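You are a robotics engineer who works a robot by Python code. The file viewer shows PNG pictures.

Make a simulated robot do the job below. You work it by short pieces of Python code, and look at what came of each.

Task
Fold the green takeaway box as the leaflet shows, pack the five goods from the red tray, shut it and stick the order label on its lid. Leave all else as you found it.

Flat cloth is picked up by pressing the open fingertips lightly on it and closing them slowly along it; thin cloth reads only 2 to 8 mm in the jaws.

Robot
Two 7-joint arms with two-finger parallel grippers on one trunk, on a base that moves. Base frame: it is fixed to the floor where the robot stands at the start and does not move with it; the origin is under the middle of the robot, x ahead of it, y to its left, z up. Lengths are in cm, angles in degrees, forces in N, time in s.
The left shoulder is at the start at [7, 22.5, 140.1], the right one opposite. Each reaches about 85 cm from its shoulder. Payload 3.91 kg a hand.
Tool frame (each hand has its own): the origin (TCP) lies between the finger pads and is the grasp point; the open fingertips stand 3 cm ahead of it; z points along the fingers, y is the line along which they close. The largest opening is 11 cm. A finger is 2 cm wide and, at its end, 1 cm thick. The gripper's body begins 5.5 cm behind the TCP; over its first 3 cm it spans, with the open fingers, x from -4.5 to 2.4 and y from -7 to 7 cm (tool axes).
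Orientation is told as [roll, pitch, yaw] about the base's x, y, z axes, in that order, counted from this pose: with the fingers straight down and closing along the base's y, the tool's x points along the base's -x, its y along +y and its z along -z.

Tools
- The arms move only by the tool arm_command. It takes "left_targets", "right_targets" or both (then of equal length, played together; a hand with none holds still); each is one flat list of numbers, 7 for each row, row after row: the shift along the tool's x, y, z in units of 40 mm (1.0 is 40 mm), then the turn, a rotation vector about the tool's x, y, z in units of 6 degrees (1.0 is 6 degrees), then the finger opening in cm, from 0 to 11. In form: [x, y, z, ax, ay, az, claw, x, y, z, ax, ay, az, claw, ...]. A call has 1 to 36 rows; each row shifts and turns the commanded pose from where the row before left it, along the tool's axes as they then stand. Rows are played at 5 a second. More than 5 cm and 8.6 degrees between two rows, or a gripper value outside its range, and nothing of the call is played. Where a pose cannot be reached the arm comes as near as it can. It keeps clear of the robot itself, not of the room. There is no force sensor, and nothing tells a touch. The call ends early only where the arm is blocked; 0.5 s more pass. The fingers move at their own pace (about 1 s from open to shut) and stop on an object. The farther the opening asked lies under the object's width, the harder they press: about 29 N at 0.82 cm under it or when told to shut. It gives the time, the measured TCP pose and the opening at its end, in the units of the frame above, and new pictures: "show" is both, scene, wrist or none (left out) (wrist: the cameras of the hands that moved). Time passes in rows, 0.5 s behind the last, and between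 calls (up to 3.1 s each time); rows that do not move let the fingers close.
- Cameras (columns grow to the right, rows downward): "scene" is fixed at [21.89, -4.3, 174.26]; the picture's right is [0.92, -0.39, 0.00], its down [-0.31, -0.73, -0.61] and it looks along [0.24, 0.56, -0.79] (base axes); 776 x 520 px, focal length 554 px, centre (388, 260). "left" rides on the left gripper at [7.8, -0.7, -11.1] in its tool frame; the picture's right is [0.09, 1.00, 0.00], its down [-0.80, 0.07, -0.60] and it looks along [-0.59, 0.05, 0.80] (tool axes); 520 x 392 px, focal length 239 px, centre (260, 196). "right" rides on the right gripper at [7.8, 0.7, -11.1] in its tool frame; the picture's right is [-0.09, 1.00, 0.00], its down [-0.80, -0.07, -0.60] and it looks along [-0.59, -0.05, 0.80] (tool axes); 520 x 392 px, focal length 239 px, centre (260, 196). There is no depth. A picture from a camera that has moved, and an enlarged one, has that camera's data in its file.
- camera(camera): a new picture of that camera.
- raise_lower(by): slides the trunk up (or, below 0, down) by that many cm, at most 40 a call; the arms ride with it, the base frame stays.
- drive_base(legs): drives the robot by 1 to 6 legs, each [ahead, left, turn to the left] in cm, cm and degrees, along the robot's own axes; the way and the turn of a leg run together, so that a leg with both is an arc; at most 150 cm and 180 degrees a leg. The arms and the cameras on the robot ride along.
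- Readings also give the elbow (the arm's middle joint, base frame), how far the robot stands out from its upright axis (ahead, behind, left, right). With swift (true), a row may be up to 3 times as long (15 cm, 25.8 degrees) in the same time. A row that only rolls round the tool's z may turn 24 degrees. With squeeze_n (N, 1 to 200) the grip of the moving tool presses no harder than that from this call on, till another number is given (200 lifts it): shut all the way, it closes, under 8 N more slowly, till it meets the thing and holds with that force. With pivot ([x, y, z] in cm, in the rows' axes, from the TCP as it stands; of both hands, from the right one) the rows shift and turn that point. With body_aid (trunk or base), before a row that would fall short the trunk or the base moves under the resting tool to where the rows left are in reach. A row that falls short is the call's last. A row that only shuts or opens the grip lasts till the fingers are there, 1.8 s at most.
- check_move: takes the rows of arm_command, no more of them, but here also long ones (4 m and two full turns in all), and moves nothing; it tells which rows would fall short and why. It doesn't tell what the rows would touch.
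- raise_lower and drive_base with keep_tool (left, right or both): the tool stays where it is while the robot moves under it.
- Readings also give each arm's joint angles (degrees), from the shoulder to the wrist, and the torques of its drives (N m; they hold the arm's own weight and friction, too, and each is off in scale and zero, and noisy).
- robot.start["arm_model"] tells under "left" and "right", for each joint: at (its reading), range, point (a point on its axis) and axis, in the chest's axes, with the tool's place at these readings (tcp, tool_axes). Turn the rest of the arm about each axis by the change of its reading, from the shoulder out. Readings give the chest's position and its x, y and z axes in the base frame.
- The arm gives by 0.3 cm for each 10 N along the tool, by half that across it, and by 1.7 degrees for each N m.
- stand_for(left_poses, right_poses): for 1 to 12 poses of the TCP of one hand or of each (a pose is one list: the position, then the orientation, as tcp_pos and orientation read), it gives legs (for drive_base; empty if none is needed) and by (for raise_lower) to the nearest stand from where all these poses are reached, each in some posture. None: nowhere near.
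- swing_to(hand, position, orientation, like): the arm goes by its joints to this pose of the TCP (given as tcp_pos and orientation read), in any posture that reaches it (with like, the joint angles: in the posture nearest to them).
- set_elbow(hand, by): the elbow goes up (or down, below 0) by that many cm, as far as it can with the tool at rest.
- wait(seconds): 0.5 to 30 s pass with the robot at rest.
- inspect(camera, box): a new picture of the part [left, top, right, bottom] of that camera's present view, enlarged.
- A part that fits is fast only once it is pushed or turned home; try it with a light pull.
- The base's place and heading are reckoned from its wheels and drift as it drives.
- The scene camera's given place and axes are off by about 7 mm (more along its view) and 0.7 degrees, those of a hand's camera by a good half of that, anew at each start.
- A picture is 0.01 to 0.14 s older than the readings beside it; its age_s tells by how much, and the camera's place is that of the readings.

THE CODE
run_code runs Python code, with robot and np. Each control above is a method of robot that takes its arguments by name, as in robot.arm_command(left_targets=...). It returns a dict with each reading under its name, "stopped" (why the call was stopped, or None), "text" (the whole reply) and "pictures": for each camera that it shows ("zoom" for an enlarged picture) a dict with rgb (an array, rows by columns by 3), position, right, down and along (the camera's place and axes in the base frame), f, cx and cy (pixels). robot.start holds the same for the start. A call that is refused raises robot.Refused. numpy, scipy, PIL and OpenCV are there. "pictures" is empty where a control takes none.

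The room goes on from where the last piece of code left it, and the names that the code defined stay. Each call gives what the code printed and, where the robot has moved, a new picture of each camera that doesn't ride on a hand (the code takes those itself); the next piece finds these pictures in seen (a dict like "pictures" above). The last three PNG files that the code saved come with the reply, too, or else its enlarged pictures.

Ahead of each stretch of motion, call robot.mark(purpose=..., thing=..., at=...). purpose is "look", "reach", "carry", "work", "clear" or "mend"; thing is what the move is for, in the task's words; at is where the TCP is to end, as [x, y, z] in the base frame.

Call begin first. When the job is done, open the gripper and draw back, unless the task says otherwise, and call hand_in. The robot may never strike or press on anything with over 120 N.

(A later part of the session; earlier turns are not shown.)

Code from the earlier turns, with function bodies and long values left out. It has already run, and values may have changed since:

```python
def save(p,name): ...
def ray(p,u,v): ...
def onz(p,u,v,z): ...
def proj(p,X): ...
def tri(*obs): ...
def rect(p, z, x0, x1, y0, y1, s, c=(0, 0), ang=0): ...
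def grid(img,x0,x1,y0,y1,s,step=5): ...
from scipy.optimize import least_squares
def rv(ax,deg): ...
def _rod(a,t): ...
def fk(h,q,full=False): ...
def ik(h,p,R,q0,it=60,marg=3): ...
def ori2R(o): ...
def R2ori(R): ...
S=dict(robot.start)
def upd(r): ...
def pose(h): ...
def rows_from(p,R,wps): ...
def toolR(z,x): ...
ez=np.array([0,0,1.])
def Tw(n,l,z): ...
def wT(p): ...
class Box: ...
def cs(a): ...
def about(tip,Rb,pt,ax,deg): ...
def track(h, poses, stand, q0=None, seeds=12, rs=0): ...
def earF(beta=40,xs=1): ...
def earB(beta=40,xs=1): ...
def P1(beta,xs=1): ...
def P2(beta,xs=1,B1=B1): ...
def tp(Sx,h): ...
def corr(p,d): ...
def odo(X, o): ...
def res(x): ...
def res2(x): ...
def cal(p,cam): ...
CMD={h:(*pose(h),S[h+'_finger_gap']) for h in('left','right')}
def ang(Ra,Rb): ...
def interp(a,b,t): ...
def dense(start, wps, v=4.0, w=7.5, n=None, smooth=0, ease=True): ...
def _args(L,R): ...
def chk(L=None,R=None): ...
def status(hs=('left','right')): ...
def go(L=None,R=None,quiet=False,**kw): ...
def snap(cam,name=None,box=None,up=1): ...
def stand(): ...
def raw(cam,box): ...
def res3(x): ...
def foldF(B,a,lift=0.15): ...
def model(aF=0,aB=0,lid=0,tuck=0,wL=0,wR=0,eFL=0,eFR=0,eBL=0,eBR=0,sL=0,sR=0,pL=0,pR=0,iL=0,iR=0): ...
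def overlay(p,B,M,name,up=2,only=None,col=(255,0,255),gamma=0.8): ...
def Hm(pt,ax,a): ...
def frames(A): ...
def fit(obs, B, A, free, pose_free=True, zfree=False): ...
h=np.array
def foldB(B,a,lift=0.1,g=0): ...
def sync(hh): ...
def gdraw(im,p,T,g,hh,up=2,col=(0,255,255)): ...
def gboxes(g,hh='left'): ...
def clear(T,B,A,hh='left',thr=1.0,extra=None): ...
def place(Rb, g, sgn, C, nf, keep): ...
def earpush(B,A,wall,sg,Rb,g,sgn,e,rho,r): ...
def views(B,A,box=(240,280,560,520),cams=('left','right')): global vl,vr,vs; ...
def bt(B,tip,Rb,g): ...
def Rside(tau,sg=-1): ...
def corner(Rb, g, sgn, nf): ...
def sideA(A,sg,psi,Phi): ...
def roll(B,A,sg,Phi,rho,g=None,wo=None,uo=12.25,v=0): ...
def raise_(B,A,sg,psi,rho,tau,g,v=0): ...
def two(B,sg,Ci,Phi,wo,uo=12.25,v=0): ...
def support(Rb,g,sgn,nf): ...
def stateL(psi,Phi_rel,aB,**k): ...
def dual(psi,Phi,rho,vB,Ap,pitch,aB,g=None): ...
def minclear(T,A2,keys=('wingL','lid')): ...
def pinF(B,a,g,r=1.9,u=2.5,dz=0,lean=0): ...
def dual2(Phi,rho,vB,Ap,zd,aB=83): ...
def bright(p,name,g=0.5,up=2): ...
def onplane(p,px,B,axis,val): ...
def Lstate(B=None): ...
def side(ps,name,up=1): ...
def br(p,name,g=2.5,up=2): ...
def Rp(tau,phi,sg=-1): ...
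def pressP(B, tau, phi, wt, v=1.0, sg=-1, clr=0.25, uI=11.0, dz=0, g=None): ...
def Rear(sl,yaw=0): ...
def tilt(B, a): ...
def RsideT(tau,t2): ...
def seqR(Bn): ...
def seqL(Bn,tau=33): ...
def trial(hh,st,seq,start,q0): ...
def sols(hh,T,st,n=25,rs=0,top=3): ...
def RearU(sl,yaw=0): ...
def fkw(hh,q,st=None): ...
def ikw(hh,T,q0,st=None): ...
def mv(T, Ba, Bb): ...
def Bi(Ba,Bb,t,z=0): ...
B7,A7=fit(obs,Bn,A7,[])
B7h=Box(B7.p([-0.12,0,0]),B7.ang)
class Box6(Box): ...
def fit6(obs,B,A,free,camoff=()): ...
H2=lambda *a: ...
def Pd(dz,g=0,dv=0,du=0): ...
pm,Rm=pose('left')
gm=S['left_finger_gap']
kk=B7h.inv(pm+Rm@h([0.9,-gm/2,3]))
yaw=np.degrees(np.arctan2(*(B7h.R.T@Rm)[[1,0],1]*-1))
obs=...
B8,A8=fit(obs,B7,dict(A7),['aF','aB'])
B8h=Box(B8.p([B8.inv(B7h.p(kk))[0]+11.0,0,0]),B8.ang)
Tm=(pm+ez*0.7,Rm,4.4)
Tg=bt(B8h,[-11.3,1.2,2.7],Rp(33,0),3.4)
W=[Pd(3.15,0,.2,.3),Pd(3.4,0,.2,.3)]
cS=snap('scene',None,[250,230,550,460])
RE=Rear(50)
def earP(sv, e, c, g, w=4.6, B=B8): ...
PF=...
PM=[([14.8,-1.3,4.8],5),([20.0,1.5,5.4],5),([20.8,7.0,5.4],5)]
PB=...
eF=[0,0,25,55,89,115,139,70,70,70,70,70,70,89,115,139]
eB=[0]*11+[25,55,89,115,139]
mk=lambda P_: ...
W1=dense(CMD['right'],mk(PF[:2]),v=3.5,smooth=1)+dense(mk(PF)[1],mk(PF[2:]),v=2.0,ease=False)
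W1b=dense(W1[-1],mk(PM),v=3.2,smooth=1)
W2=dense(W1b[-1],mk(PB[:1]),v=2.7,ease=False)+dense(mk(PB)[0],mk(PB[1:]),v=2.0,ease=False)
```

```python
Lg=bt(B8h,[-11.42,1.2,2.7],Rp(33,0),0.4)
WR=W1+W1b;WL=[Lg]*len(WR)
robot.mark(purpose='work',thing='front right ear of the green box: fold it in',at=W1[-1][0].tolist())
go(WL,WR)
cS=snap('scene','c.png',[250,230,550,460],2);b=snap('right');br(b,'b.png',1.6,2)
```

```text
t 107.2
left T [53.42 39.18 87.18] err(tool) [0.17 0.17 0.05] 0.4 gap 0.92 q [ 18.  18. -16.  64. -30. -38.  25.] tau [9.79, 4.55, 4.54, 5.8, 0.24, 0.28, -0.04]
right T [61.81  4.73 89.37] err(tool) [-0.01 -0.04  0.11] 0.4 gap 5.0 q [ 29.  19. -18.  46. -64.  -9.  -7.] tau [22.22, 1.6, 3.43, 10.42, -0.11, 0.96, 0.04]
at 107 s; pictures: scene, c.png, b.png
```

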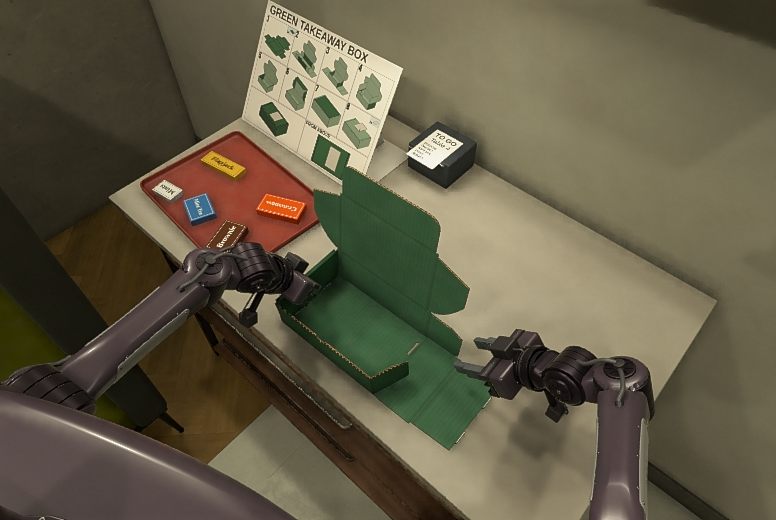

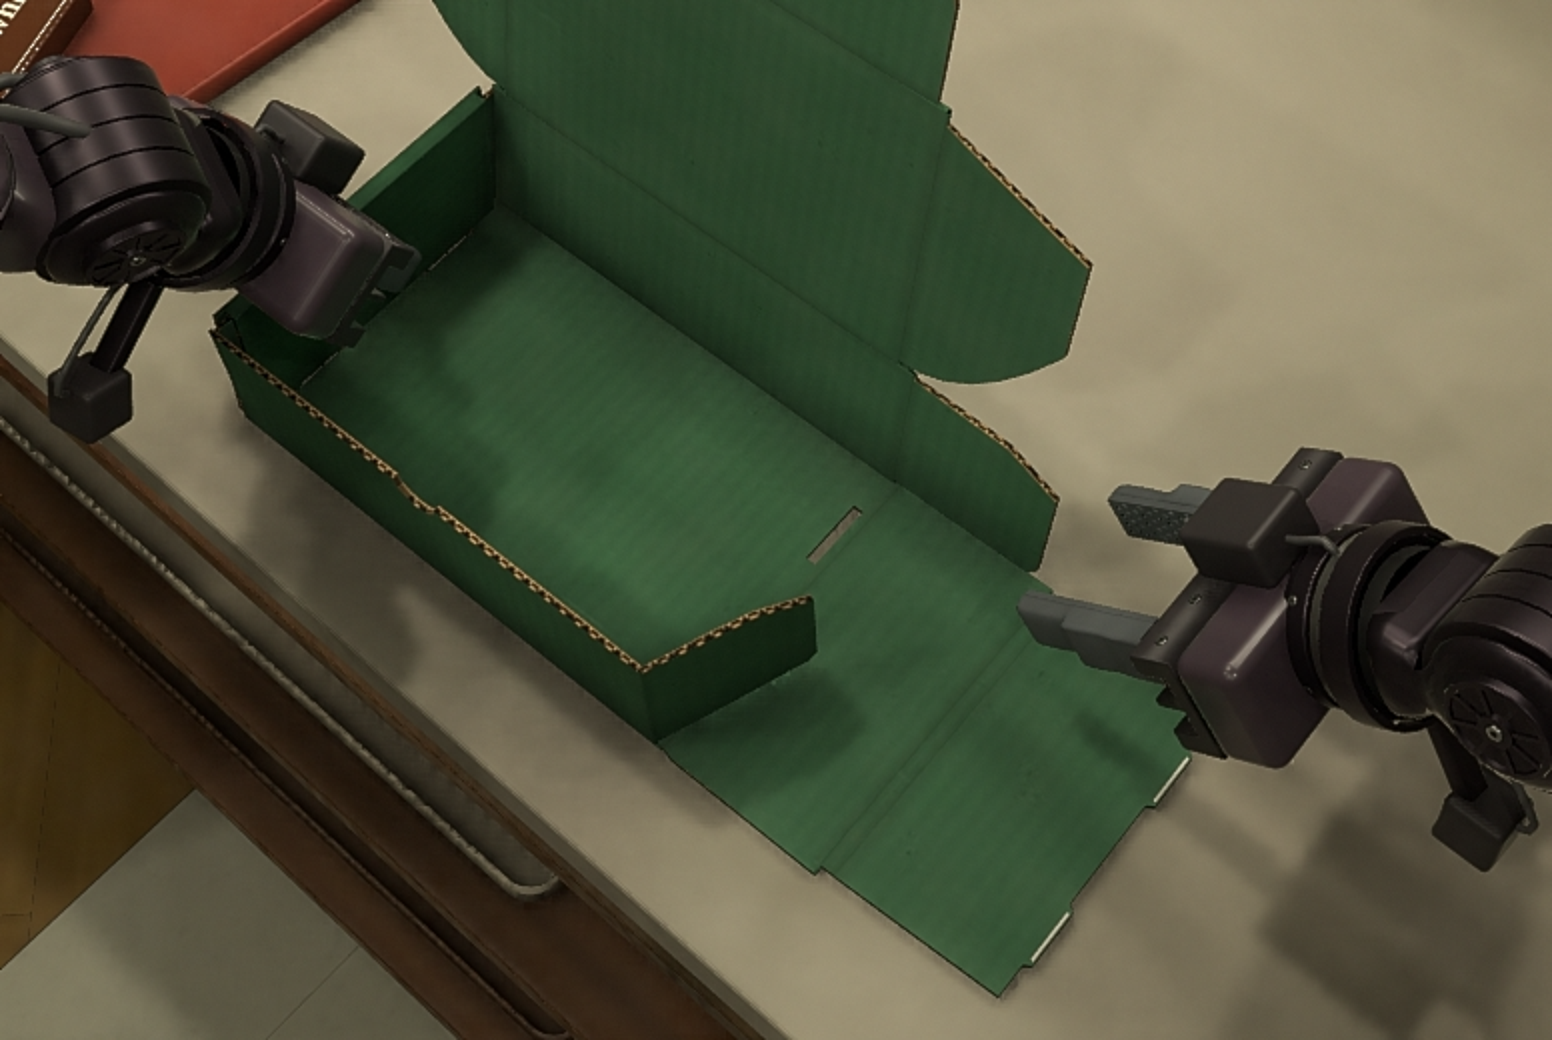

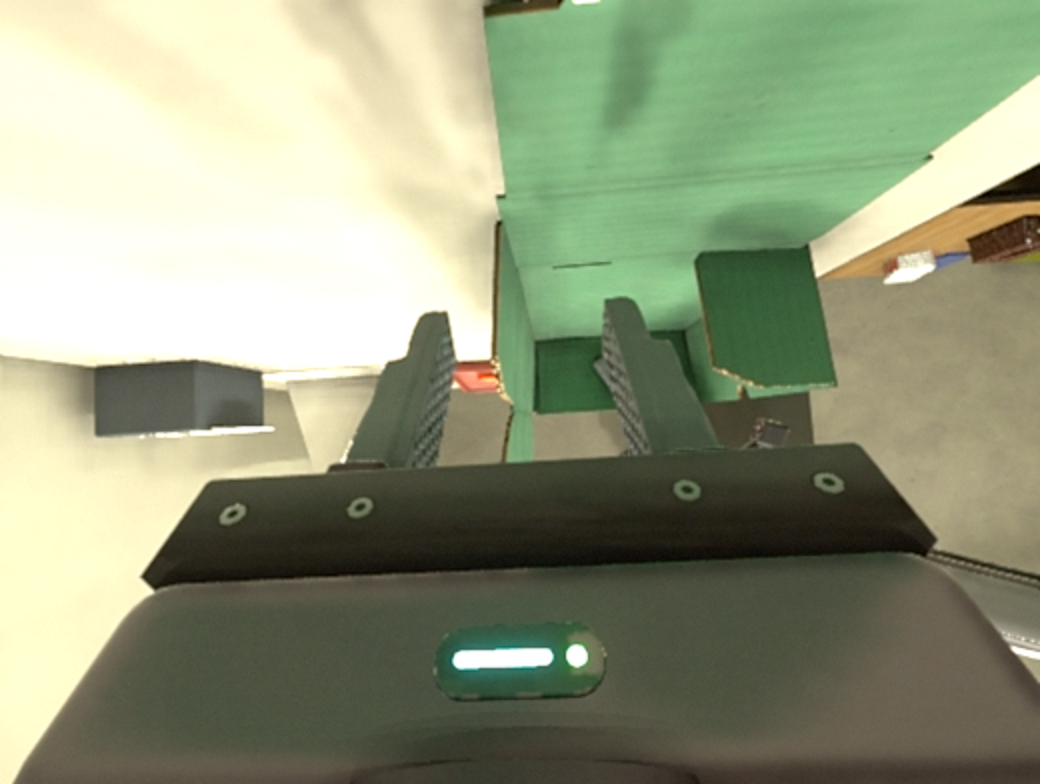

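```python
obs=[(cS,'innerR',(27.62,-7.05,0),H2(1000,995)),(cS,'outerR',(19.55,-7.73,0),H2(817,873)),
 (cS,'base',(10.95,5.62,.14),H2(853,506)),(cS,'base',(10.95,2.43,.14),H2(807,558)),(cS,'outerL',(-19.55,7.73,0),H2(480,88)),(cS,'outerL',(-19.55,-7.73,0),H2(210,331)),(cS,'earBR',(18.68,13.5,0),H2(1057,500)),
 (cS,'earFR',(18.68,-13.5,0),H2(812,598)),(cS,'earFR',(18.68,-8.3,0),H2(816,650)),(cS,'front',(11.55,-15.21,0),H2(643,669)),
 (b,'earFR',(18.68,-13.5,0),H2(712,368)),(b,'earFR',(18.68,-8.3,0),H2(696,261)),(b,'front',(11.55,-15.21,0),H2(835,386)),(b,'outerR',(19.55,7.73,0),H2(496,196)),(b,'outerR',(19.55,-7.73,0),H2(933,155))]
B9,A9=fit(obs,B8,dict(A8,eFR=65),['aF','aB','eFR'])
F=frames(A9);print((F['earFR']@h([18.35,-7.95,-.14,1]))[:3],(F['earFR']@h([18.68,-8.3,-.14,1]))[:3])
zs=snap('scene',None,[280,262,365,320]);br(zs,'a.png',3,1.5)
z=snap('right',None,[335,105,425,200]);br(z,'b.png',2.5,2)
```

```text
T [54.26 27.68 82.11] ang-TA -88.15 {'aF': 84.9, 'aB': 84.2, 'eFR': 69.2} res cm [ 0.01  0.04 -0.    0.04  0.04 -0.02 -0.03  0.01 -0.13  0.07  0.19 -0.44 -0.02 -0.02 -0.07  0.02 -0.08  0.04 -0.05  0.17  0.03 -0.19 -0.14 -0.22
 -0.   -0.19 -0.12 -0.08 -0.21 -0.1 ]
[14.1  -1.4   0.86] [14.22 -1.12  1.24]
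at 107 s; pictures: a.png, b.png
```

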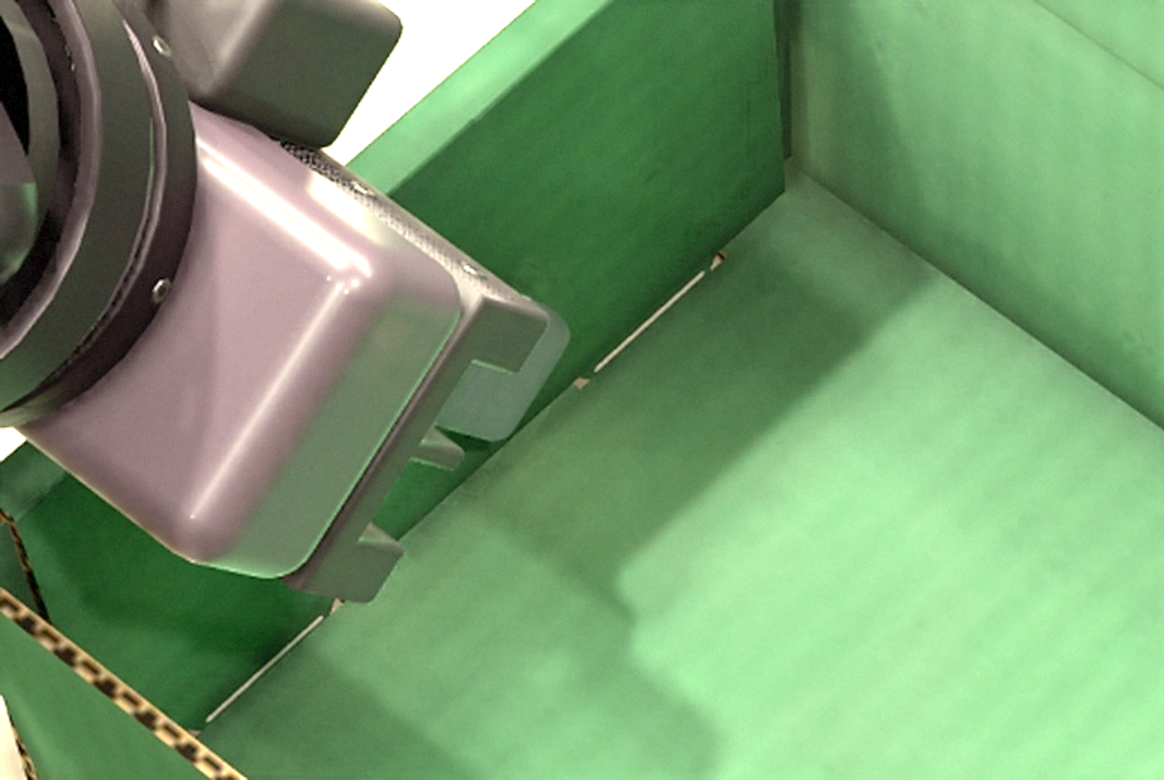

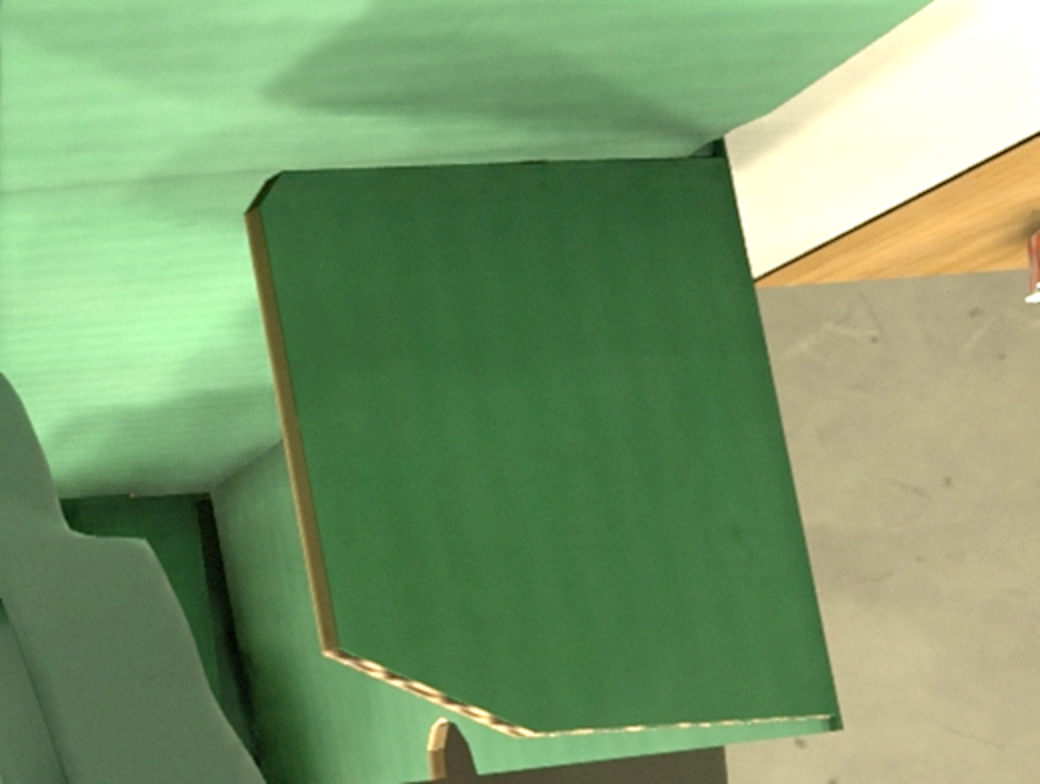

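```python
A8=A9
mk=lambda P_:[bt(B9,t_,RE,g_) for t_,g_ in P_]
PB=[([15.8,7.0,4.6],5),(earP(1,25,6.7,5),5.5),(earP(1,55,5.0,7),7.8),(earP(1,89,4.0,7.8),7.8),(earP(1,115,4.9,7.8),7.8),(earP(1,141,4.9,7.8),7.8)]
hold=([12.1,0,4.8],7.8)
W2=dense(CMD['right'],mk(PB[:1]),v=2.7,ease=False)+dense(mk(PB)[0],mk(PB[1:]),v=2.0,ease=False)
W2+=dense(W2[-1],mk([hold]),n=3,ease=False)
print([np.round(p_[0],1) for p_ in PB])
if chk(None,W2):
    robot.mark(purpose='work',thing='back right ear of the green box: fold it in and hold both ears',at=W2[-1][0].tolist())
    go(None,W2)
    cS=snap('scene','c.png',[250,230,550,460],2);b=snap('right');br(b,'b.png',1.6,2)
```

```text
[array([15.8,  7. ,  4.6]), array([15.7,  4.2,  4.6]), array([14.6,  1.5,  4.6]), array([12.4,  0.1,  4.6]), array([10.8,  0.1,  4.6]), array([8.3, 0.1, 4.6])]
check 12 rows: every row is in reach
t 110.1
right T [54.77 13.42 88.88] err(tool) [-0.12 -0.05  0.07] 0.4 gap 7.77 q [ 21.  12. -22.  60. -55. -16.  -2.] tau [20.3, -0.9, 2.91, 11.48, 0.07, 0.99, 0.02]
at 110 s; pictures: scene, c.png, b.png
```

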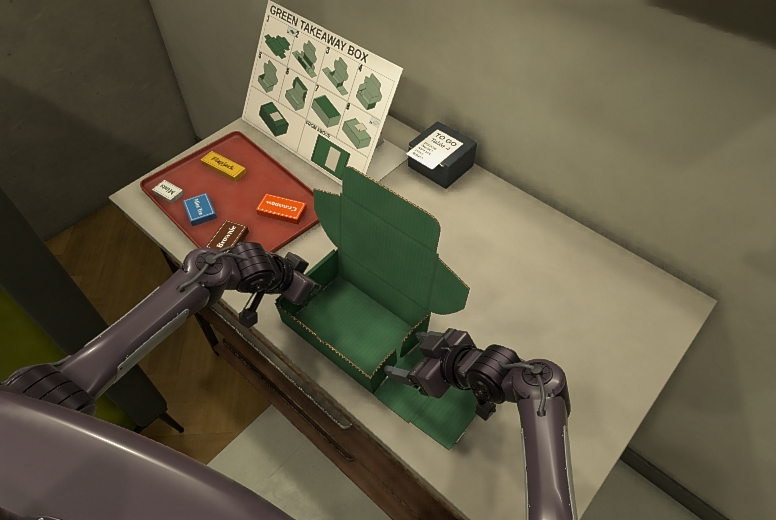

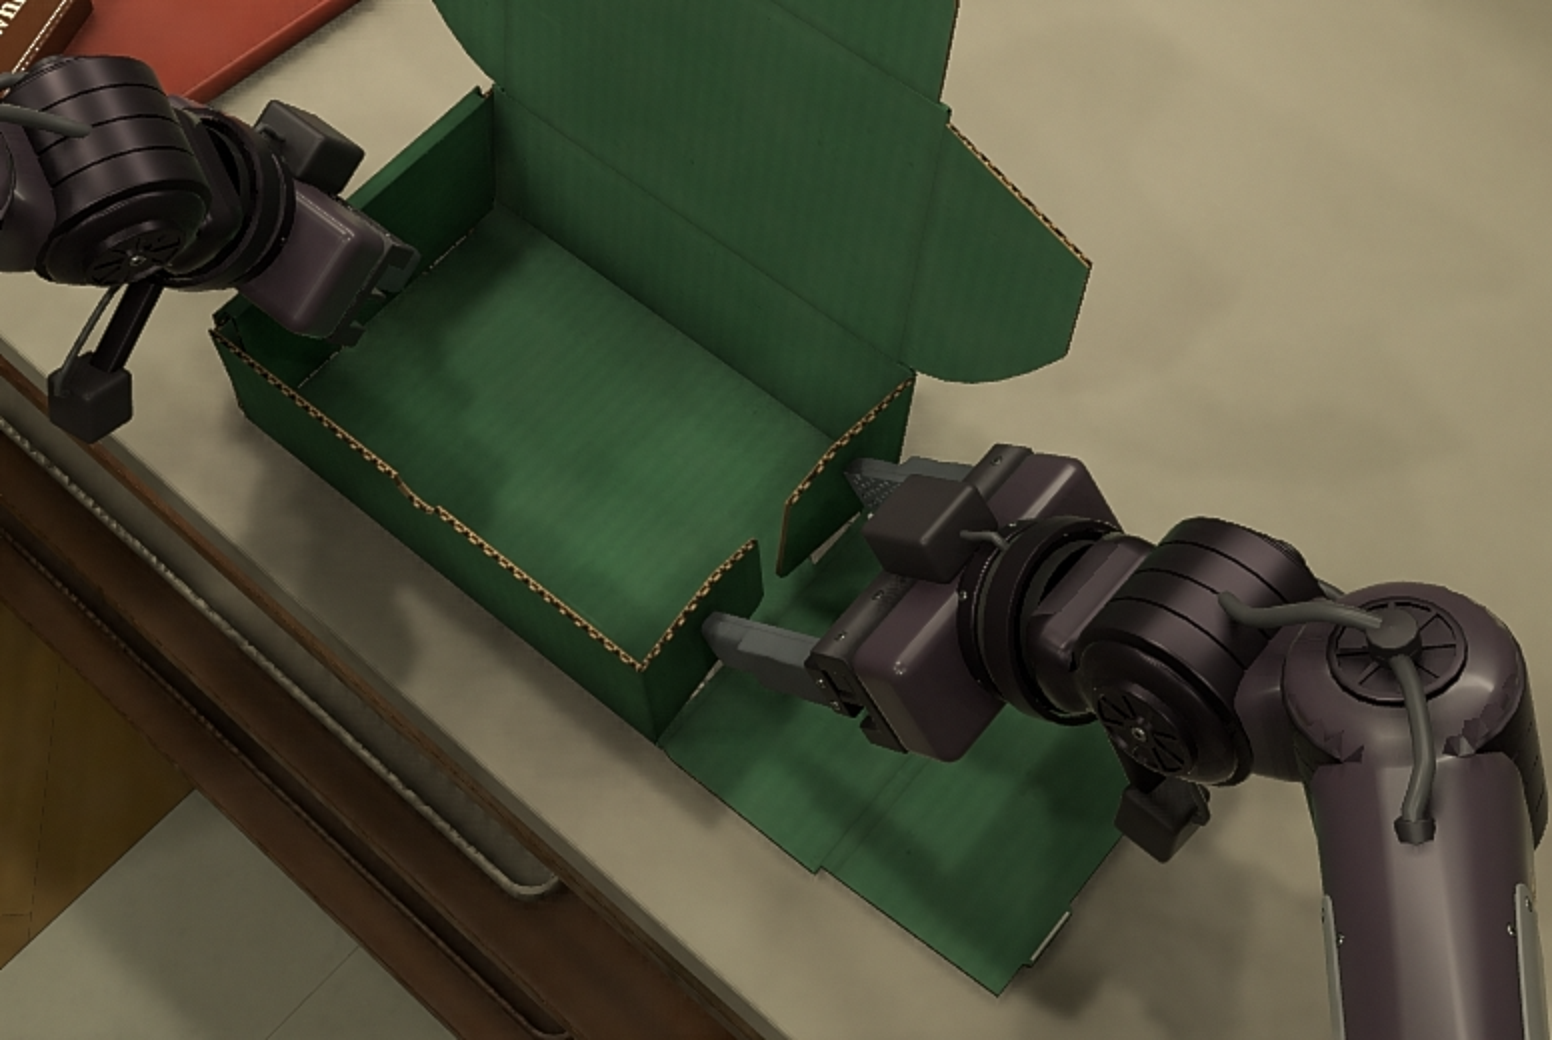

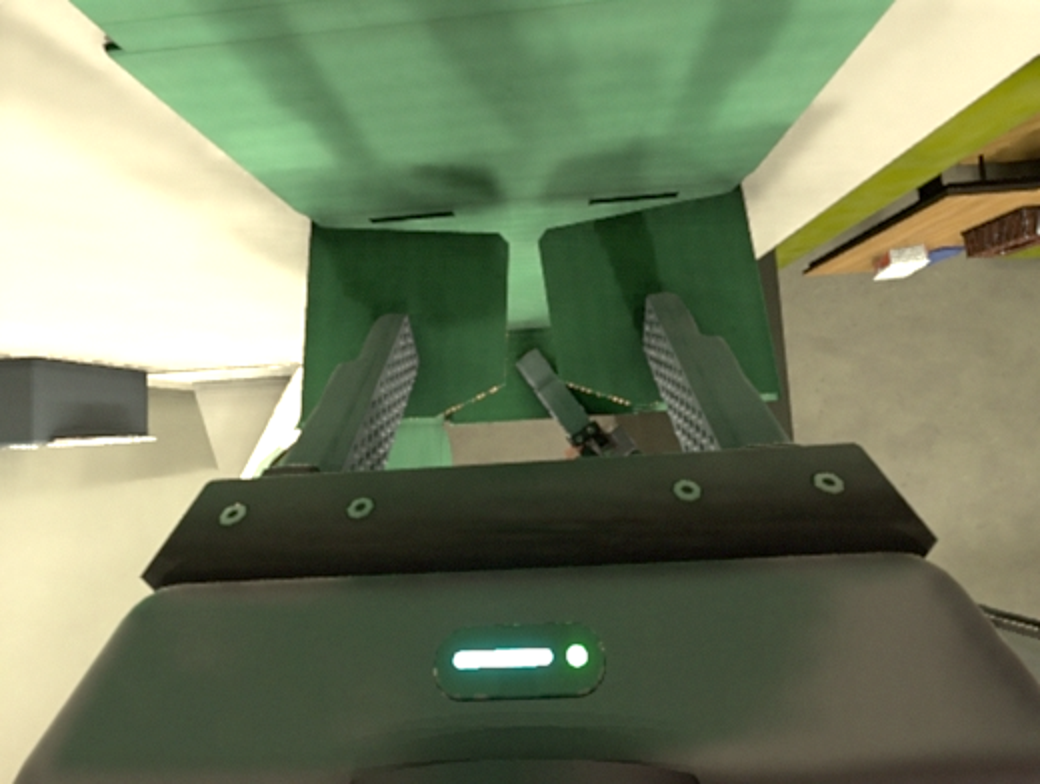

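```python
def Btilt(B,a,dz=0):
    Q=rv([0,1,0],a);pt=h([11.7,0,0.]);return Box6(B.p(pt-Q@pt)+ez*dz,B.R@Q)
aa=[3,9,16,23,30,37,44,51,57,61,62,59,53,45.5,38,30.5,23,15.5,8.5,3,0]
Lg=CMD['left']
WL=[mv(Lg,B9,Btilt(B9,a_,-0.25*min(1,a_/25))) for a_ in aa]
def folR(a_):
    Q=rv([0,1,0],a_);lead=h([12.25-0.64,0,4.8+0.77]);pt=h([11.7,0,0.]);t=pt+Q@(lead-pt)+h([0.64,0,-0.77]);return bt(B9,t,RE,7.8)
WR=[folR(a_) for a_ in aa[:6]]
Rpre=bt(B9,[31,1.5,6],RsideT(75,25),2.5)
m1=interp(WR[-1],Rpre,0.25);m1=(bt(B9,[23.5,0,6.0],RE,5)[0],m1[1],5)
WR+=dense(WR[-1],[m1,Rpre],n=len(aa)-6,smooth=1)
print(ang(RE,RsideT(75,25)),max(np.linalg.norm(a_[0]-b_[0]) for a_,b_ in zip(WR[:-1],WR[1:])))
for i,(a_,w) in enumerate(zip(aa,WR)):
    ps=a_ if i<=10 else max(a_,33)
    print(a_,np.round(B9.inv(w[0]+3*w[1][:,2]),1),clear(w,Btilt(B9,a_),dict(A9,eFR=92,eBR=92,sR=ps),'right',1.5))
chk(WL,WR)
```

```text
100.2885851367625 2.326102850437592
3 [12.5  0.   4.8] {'earBR/tip-': 0.0, 'earFR/tip+': 0.1}
9 [13.1  0.   4.7] {'earBR/tip-': 0.1, 'earFR/tip+': 0.1, 'earFR/fin+': 1.5}
16 [13.8 -0.   4.6] {'earBR/tip-': 0.1, 'earBR/fin-': 1.3, 'earFR/tip+': 0.1, 'earFR/fin+': 1.3}
23 [14.4  0.   4.4] {'earBR/tip-': 0.1, 'earBR/fin-': 1.0, 'earFR/tip+': 0.1, 'earFR/fin+': 1.0}
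30 [15.  -0.   4.1] {'earBR/tip-': 0.1, 'earBR/fin-': 0.8, 'earFR/tip+': 0.1, 'earFR/fin+': 0.8}
37 [15.6  0.   3.7] {'earBR/tip-': 0.1, 'earBR/fin-': 0.6, 'earFR/tip+': 0.1, 'earFR/fin+': 0.6}
44 [16.8  0.   4.1] {'earBR/tip-': 0.2, 'earBR/fin-': 1.3, 'earFR/tip+': -0.3, 'earFR/fin+': 1.3}
51 [18.9  0.   4.9] {'earBR/tip-': 1.3, 'earFR/tip+': 1.1}
57 [21.1  0.1  5.7] {}
61 [22.3  0.1  5.9] {}
62 [23.3  0.2  6.1] {}
59 [24.4  0.3  6.3] {}
53 [25.3  0.4  6.4] {}
45.5 [26.   0.5  6.4] {}
38 [26.7  0.7  6.3] {}
30.5 [27.5  0.8  6.3] {}
23 [28.2  1.   6.3] {}
15.5 [29.   1.1  6.2] {}
8.5 [29.8  1.3  6.1] {}
3 [30.6  1.4  6.1] {}
0 [31.   1.5  6. ] {}
check 21 rows: every row is in reach
at 110 s; pictures: scene
```

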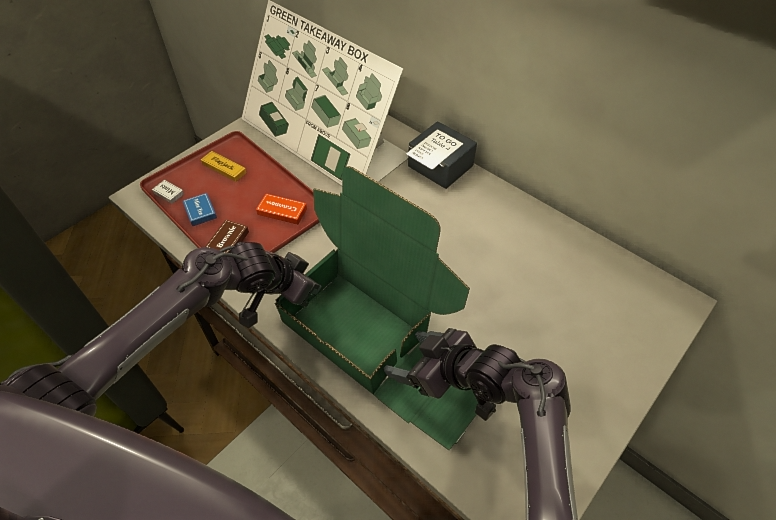

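```python
WR=[folR(a_) for a_ in aa[:6]]
us=[17.6,20.3,23,25.2,26.9,28.2,29.2,29.9,30.4,30.8,31,31,31,31,31];ws=[3.9,4.5,5.1,5.6,5.9,6,6,6,6,6,6,6,6,6,6]
fr=np.cumsum([.4,.8,1,1,1,1,1,1,1,1,1,1,1,.8,.4]);fr=fr/fr[-1]
for u_,w_,f_ in zip(us,ws,fr):
    Rb=interp((ez*0,RE,0),(ez*0,RsideT(75,25),0),f_)[1];WR.append(bt(B9,[u_,1.5*f_,w_],Rb,max(2.5,7.8-9*f_)))
for i,(a_,w) in enumerate(zip(aa,WR)):
    cl=clear(w,Btilt(B9,a_),dict(A9,eFR=92,eBR=92,sR=a_ if i<=10 else max(a_,38)),'right',1.5)
    if i>5 and cl:print(a_,cl)
if chk(WL,WR):
    robot.mark(purpose='work',thing='right side wall of the green box: fold it up past the ears against the table',at=WL[-1][0].tolist())
    go(WL[:11],WR[:11],quiet=True) if False else None
    go(WL,WR)
    cS=snap('scene','c.png',[250,230,550,460],2);b=snap('right');br(b,'b.png',1.6,2)
```

```text
44 {'earBR/tip-': 0.9, 'earFR/tip+': 0.5}
check 21 rows: every row is in reach
t 115.4
left T [53.46 39.02 87.31] err(tool) [ 0.07  0.02 -0.03] 0.2 gap 0.92 q [ 17.  16. -13.  64. -28. -39.  20.] tau [9.63, 4.58, 4.33, 5.91, 0.3, 0.26, -0.05]
right T [55.3  -5.78 88.94] err(tool) [ 0.29  0.16 -0.01] 0.1 gap 2.47 q [ -4.  11.  19.  63. -65.   9.  64.] tau [10.73, 2.52, 1.39, 10.19, -0.63, 0.96, 0.1]
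at 115 s; pictures: scene, c.png, b.png
```

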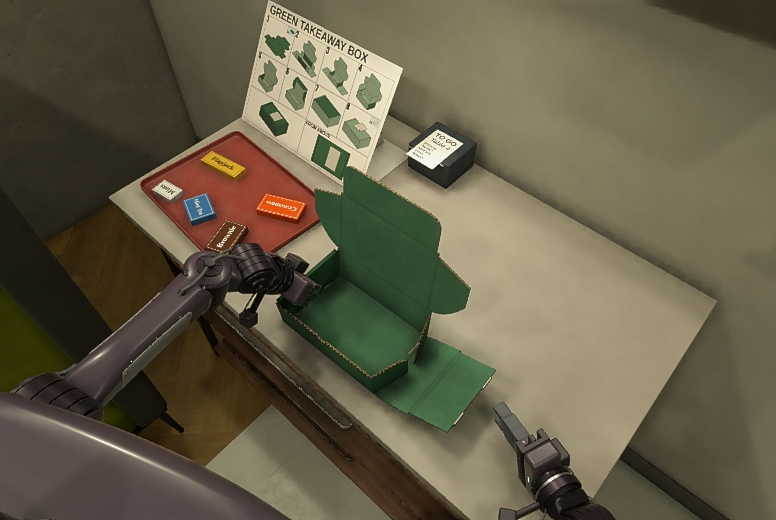

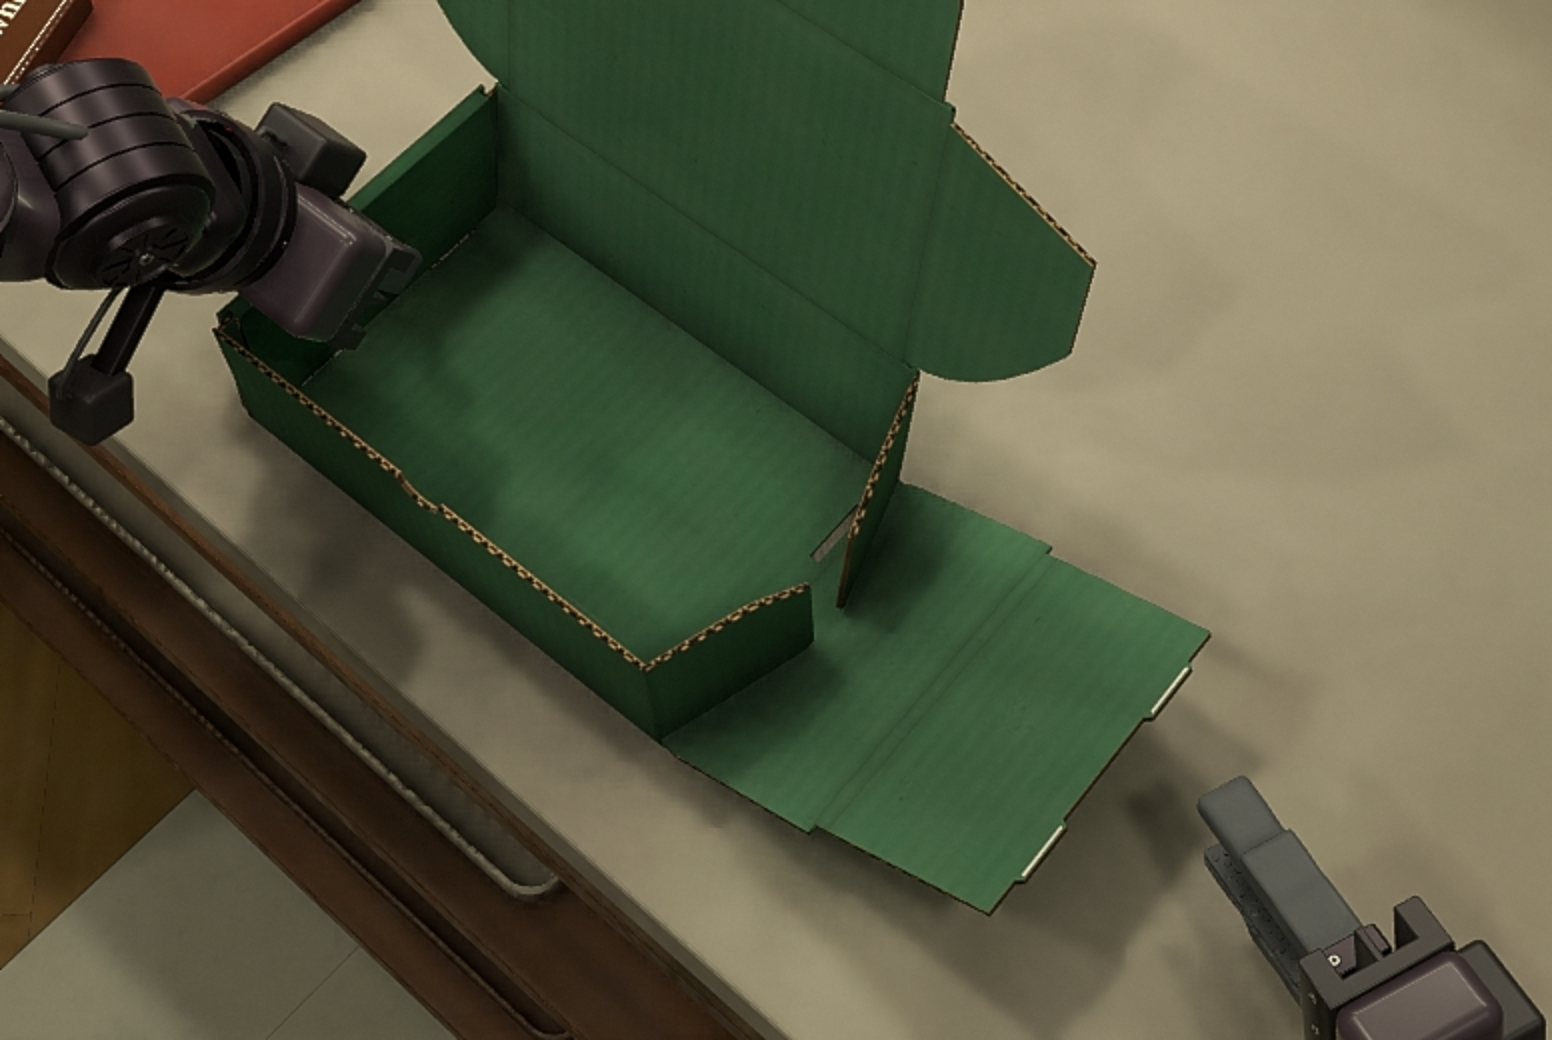

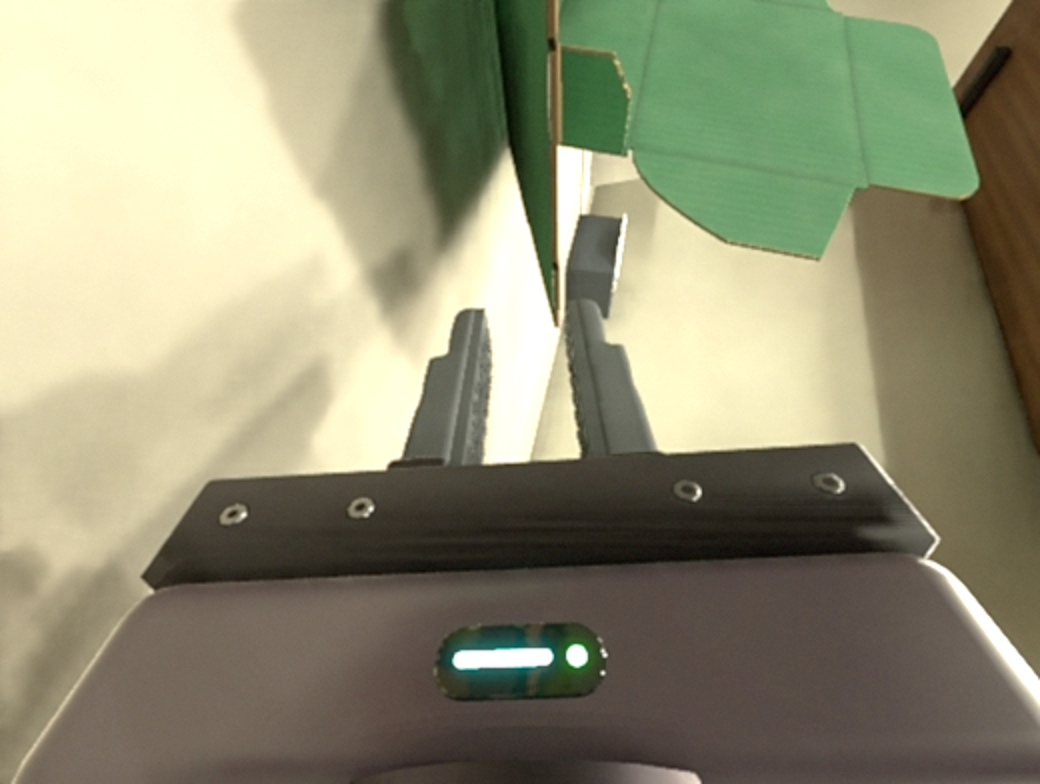

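```python
obs=[(cS,'innerR',(27.62,-7.05,0),H2(990,913)),(cS,'innerR',(27.62,7.05,0),H2(1210,634)),(cS,'outerR',(19.55,-7.73,0),H2(809,832)),(cS,'outerR',(19.55,7.73,0),H2(1051,547)),
 (cS,'base',(10.95,2.43,.14),H2(811,555)),(cS,'outerL',(-19.55,7.73,0),H2(484,86)),(cS,'base',(-11.7,-7.73,0),H2(247,414)),(cS,'back',(11.55,15.33,0),H2(917,372)),
 (cS,'earFR',(18.68,-13.5,0),H2(807,587)),(cS,'earFR',(18.68,-8.3,0),H2(814,640)),(cS,'front',(11.55,-15.21,0),H2(647,667)),(cS,'earBR',(18.68,13.5,0),H2(851,539)),(cS,'earBR',(18.68,8.3,0),H2(841,606)),
 (b,'innerR',(27.62,7.05,0),H2(557,325)),(b,'outerR',(19.55,7.73,0),H2(530,232))][:-1]
B10,A10=fit(obs,B9,dict(A9,eFR=73,eBR=73,sR=20,pR=0),['aF','aB','eFR','eBR','sR','pR'])
F=frames(A10);print((F['earFR']@h([18.35,-7.95,-.14,1]))[:3],(F['earBR']@h([18.35,7.95,-.14,1]))[:3],(F['innerR']@h([27.92,0,0,1]))[:3])
overlay(cS,B10,model(**A10),'a.png');overlay(b,B10,model(**A10),'b.png')
```

```text
T [54.54 27.67 82.11] ang-TA -88.5 {'aF': 85.4, 'aB': 85.6, 'eFR': 72.3, 'eBR': 72.6, 'sR': 21.6, 'pR': 1.6} res cm [-0.05 -0.03  0.02 -0.1   0.02 -0.02  0.03 -0.   -0.04  0.   -0.02 -0.03  0.13  0.06  0.06  0.05  0.08 -0.02 -0.07  0.01 -0.04  0.01  0.02 -0.02
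 -0.03  0.07 -0.14 -0.07]
[13.75 -1.26  0.81] [13.72  1.24  0.8 ] [26.69  0.    6.2 ]
at 115 s; pictures: a.png, b.png
```

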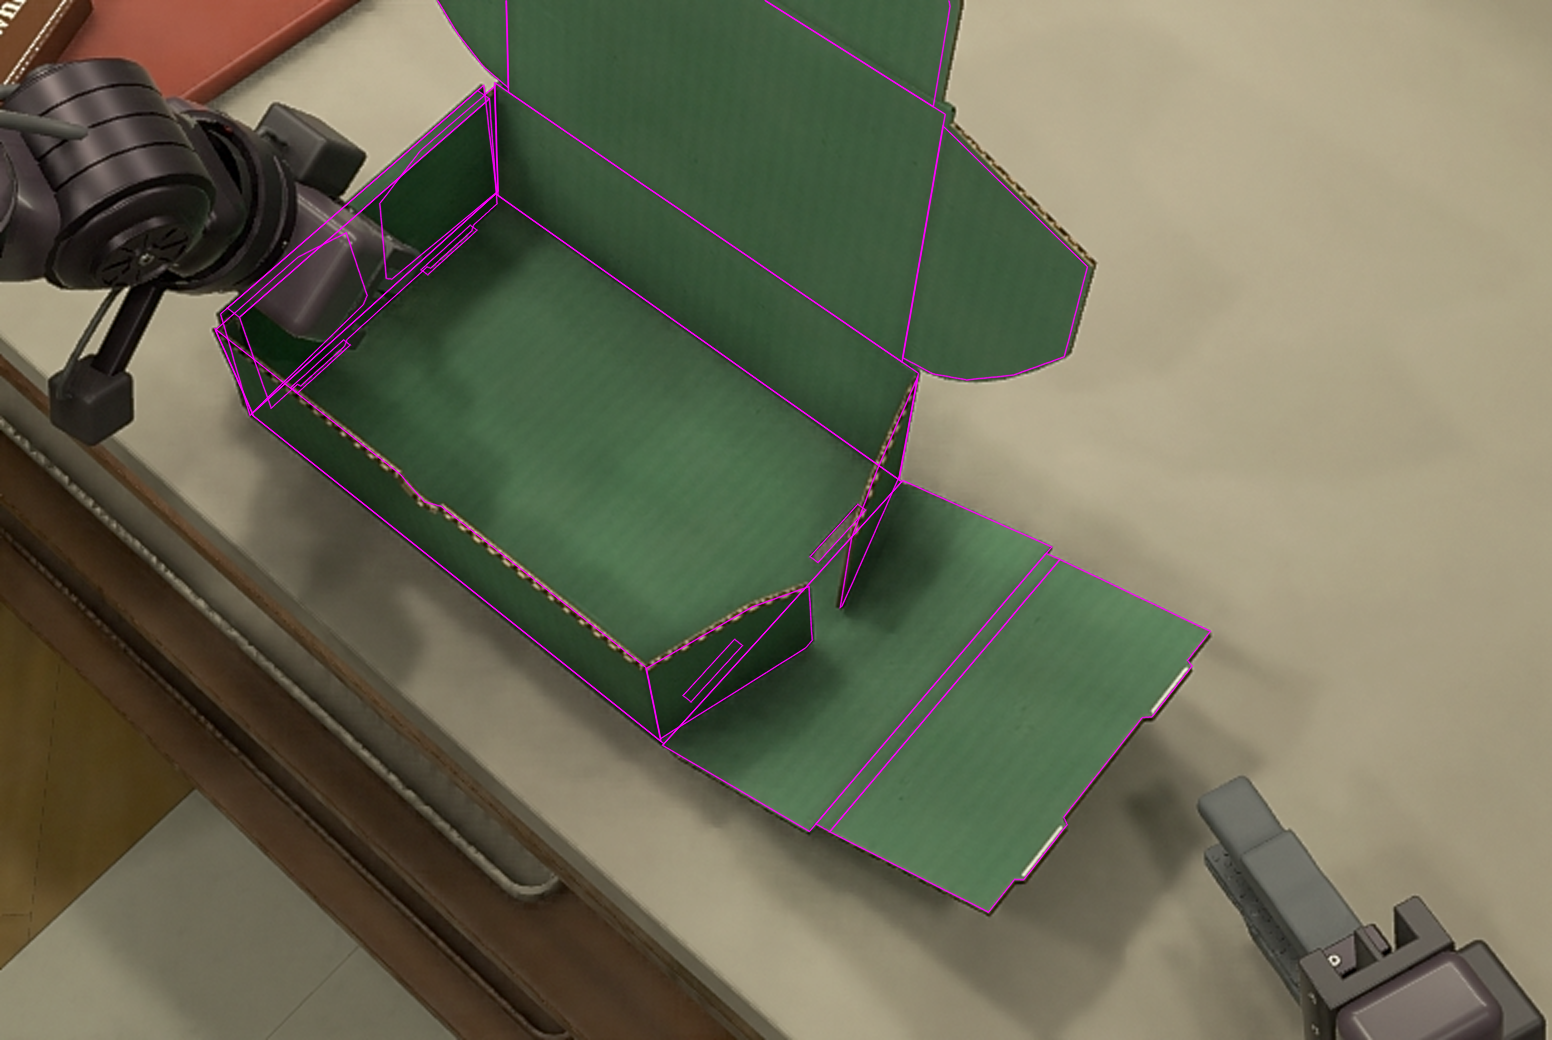

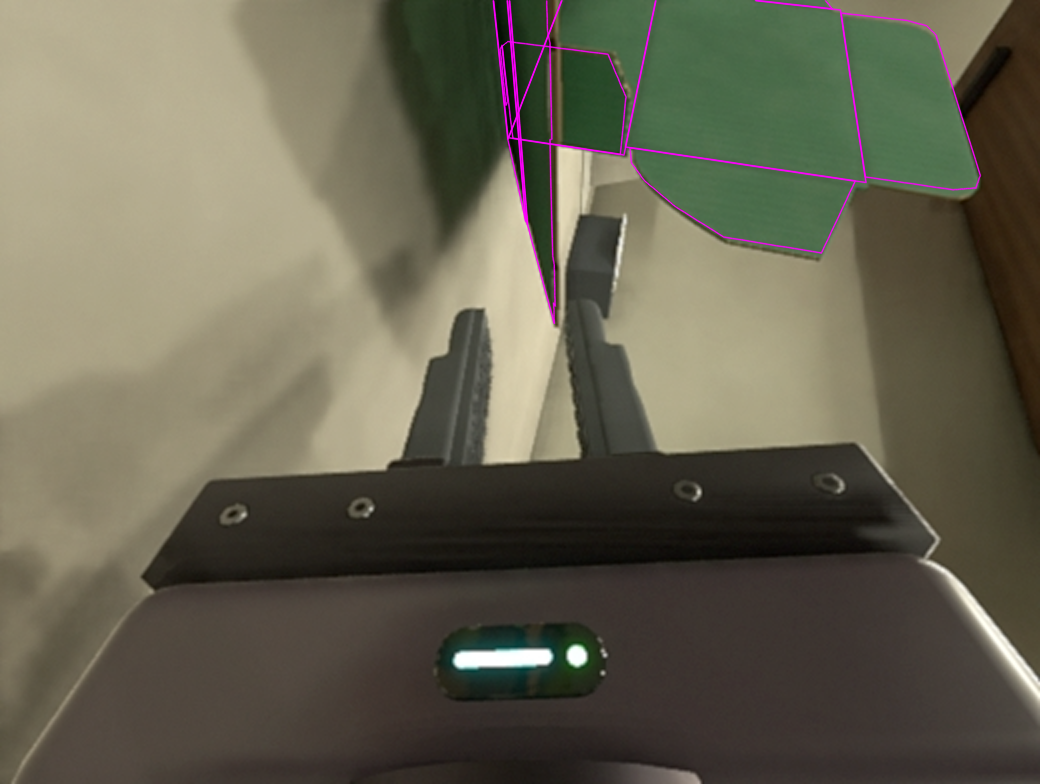

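```python
def stR(psi,Phi,e=None):
    e=e if e is not None else float(np.interp(psi,[22,35,50,70,90],[72,81,86,88,90]))
    return dict(A10,sR=psi,pR=Phi*np.interp(Phi,[0,120,180],[.56,.56,.5]),iR=Phi*(1-np.interp(Phi,[0,120,180],[.56,.56,.5])),eFR=e,eBR=e)
def sup(Rb,g,sgn,nf):
    K=np.array([Rb@h([x_,y_,0]) for x_ in(-.9,.9) for y_ in (sgn*g/2,sgn*(g/2+0.9))]);d=K@nf
    wgt=np.exp(-(d-d.min())/0.15);k=(K*wgt[:,None]).sum(0)/wgt.sum();return k+nf*(d.min()-k@nf)
def oneR(B,psi,Phi,rho,tau,g,t2=25,v=1.5):
    A=stR(psi,Phi);F=frames(A)['innerR'];C=(F@h([20.25+rho,0,-0.15,1]))[:3];nf=-F[:3,2];Rb=RsideT(tau,t2)
    t=C-sup(Rb,g,1,nf);t[1]=v;return bt(B,t,Rb,g),A
def twoR(B,psi,Phi,rho,wo,t2=25,v=1.5,over=0.3,pr=True):
    A=stR(psi,Phi);Fs=frames(A);F=Fs['innerR'];Ci=(F@h([20.25+rho,0,-0.15,1]))[:3];ni=-F[:3,2];F=Fs['outerR'];Co=(F@h([11.7+wo,0,-0.15+over,1]))[:3];no=-F[:3,2]
    def rs(x):
        Rb=RsideT(x[2],t2);t=h([x[0],0,x[1]]);a=t+sup(Rb,x[3],1,ni)-Ci;b=t+sup(Rb,x[3],-1,no)-Co;return [a[0],a[2],b[0],b[2]]
    x=least_squares(rs,[10,6,max(0,95-Phi*0.6),6]).x
    if pr:print(psi,Phi,np.round(x,1))
    return bt(B,(x[0],v,x[1]),RsideT(x[2],t2),x[3]),A
E0=(bt(B10,[28.2,1.5,4.5],RsideT(68,25),0),stR(22,1));E1=(bt(B10,[24.6,1.5,3.4],RsideT(66,25),0),stR(22,1))
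E2=oneR(B10,30,7,5.3,68,0);E3=oneR(B10,42,15,5.0,70,0)
E4=oneR(B10,57,26,4.8,72,3);E5=oneR(B10,72,42,4.5,72,6)
E6=twoR(B10,84,58,4.2,4.8);E7=twoR(B10,88,75,4.2,4.6,t2=26);E8=twoR(B10,89,95,4.2,4.3,t2=27);E9=twoR(B10,89,115,4.3,4.0,t2=28);E10=twoR(B10,89,135,4.6,3.6,t2=30,v=2);E11=twoR(B10,89,152,5.1,3.0,t2=31,v=2.3);E12=twoR(B10,89,165,5.6,2.3,t2=31,v=2.5)
EE=[E0,E1,E2,E3,E4,E5,E6,E7,E8,E9,E10,E11,E12]
for T_,A_ in EE: print(np.round(B10.inv(T_[0]+3*T_[1][:,2]),1),round(T_[2],1),clear(T_,B10,A_,'right',0.7))
W1=dense(CMD['right'],[e[0] for e in EE[:4]],v=2.2,w=6,smooth=1)
W2=dense(W1[-1],[e[0] for e in EE[4:9]],v=1.8,w=6);W3=dense(W2[-1],[e[0] for e in EE[9:]],v=1.2,w=6)
print(len(W1),len(W2),len(W3));chk(None,W1+W2+W3+[pressP(B10,31,10,1.4,v=2.5,sg=1)[0]])
```

```text
84 58 [10.9  8.1 64.3  7. ]
88 75 [ 9.9  7.4 51.1  6.6]
89 95 [ 9.6  6.5 40.3  6. ]
89 115 [ 9.6  5.6 30.3  5.1]
89 135 [ 9.8  4.6 20.2  4.1]
89 152 [10.1  3.6 12.4  3.2]
89 165 [10.5  2.6  8.   2.2]
[28.2  1.5  4.5] 0 {}
[24.6  1.5  3.4] 0 {'innerR/tip+': 0.6, 'innerR/fin+': 0.1}
[24.   1.5  6.6] 0 {'innerR/tip+': -0.0, 'innerR/fin+': -0.0}
[21.5  1.5  9.2] 0 {'innerR/tip+': -0.1}
[18.   1.5  9.9] 3 {'innerR/tip+': -0.0}
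[13.8  1.5  9.3] 6 {'outerR/tip-': 0.4, 'innerR/tip+': 0.0}
[10.9  1.5  8.1] 7.0 {'earBR/tip-': 0.3, 'outerR/tip-': -0.1, 'innerR/tip+': 0.1}
[9.9 1.5 7.4] 6.6 {'earBR/tip-': 0.0, 'outerR/tip-': -0.1, 'innerR/tip+': 0.1}
[9.6 1.5 6.5] 6.0 {'earBR/tip-': -0.0, 'outerR/tip-': -0.1, 'innerR/tip+': 0.1}
[9.6 1.5 5.6] 5.1 {'earBR/tip-': -0.0, 'outerR/tip-': -0.2, 'innerR/tip+': 0.0}
[9.8 2.  4.6] 4.1 {'earBR/tip-': 0.0, 'outerR/tip-': -0.2, 'outerR/fin-': 0.4, 'innerR/tip+': 0.1}
[10.1  2.3  3.6] 3.2 {'earBR/tip-': -0.1, 'earBR/fin-': 0.4, 'earFR/fin-': 0.7, 'outerR/tip-': -0.2, 'outerR/fin-': 0.1, 'innerR/tip+': 0.1, 'innerR/fin+': 0.6}
[10.5  2.5  2.6] 2.2 {'earBR/tip-': -0.1, 'earBR/fin-': 0.2, 'earFR/fin-': 0.5, 'outerR/rail': 0.6, 'outerR/tip-': -0.2, 'outerR/fin-': -0.0, 'spineR/rail': 0.6, 'spineR/fin-': 0.4, 'innerR/rail': 0.6, 'innerR/tip+': 0.0, 'innerR/fin+': 0.3}
7 11 7
check 26 rows: every row is in reach
at 115 s; pictures: scene
```

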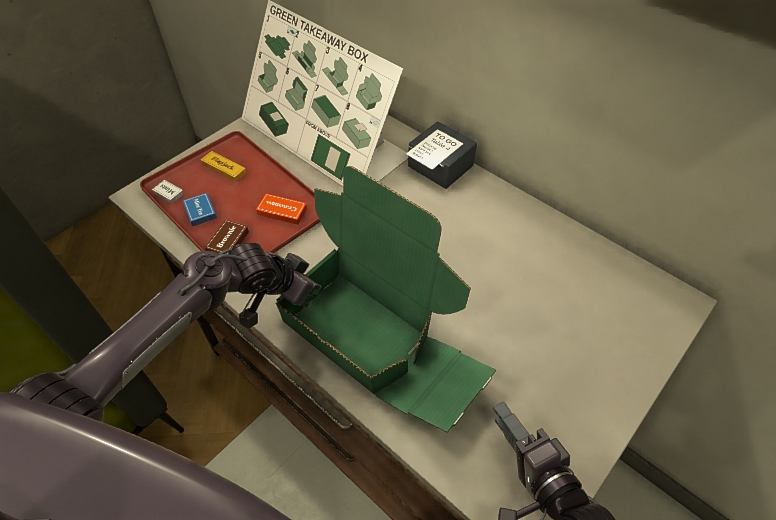

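```python
W1=[(w[0],w[1],0) for w in dense(CMD['right'],[e[0] for e in EE[:4]],n=9,v=2.2,w=6,smooth=1)]
print([clear(w,B10,stR(22,1),'right',0.5) for w in W1[:5]])
robot.mark(purpose='work',thing='right side wall of the green box: raise it',at=W1[-1][0].tolist())
go(None,W1)
cS=snap('scene','c.png',[250,230,550,460],2);b=snap('right');overlay(b,B10,model(**E3[1]),'b.png')
```

```text
[{}, {}, {}, {'innerR/fin+': 0.3}, {'innerR/tip+': -0.3, 'innerR/fin+': -0.8}]
t 117.6
right T [55.4   3.75 92.28] err(tool) [0.02 0.1  0.06] 0.4 gap 0.0 q [ -6.   0.  13.  79. -54.  -7.  68.] tau [13.27, -0.61, -0.66, 13.28, -1.02, 1.84, 0.06]
at 118 s; pictures: scene, c.png, b.png
```

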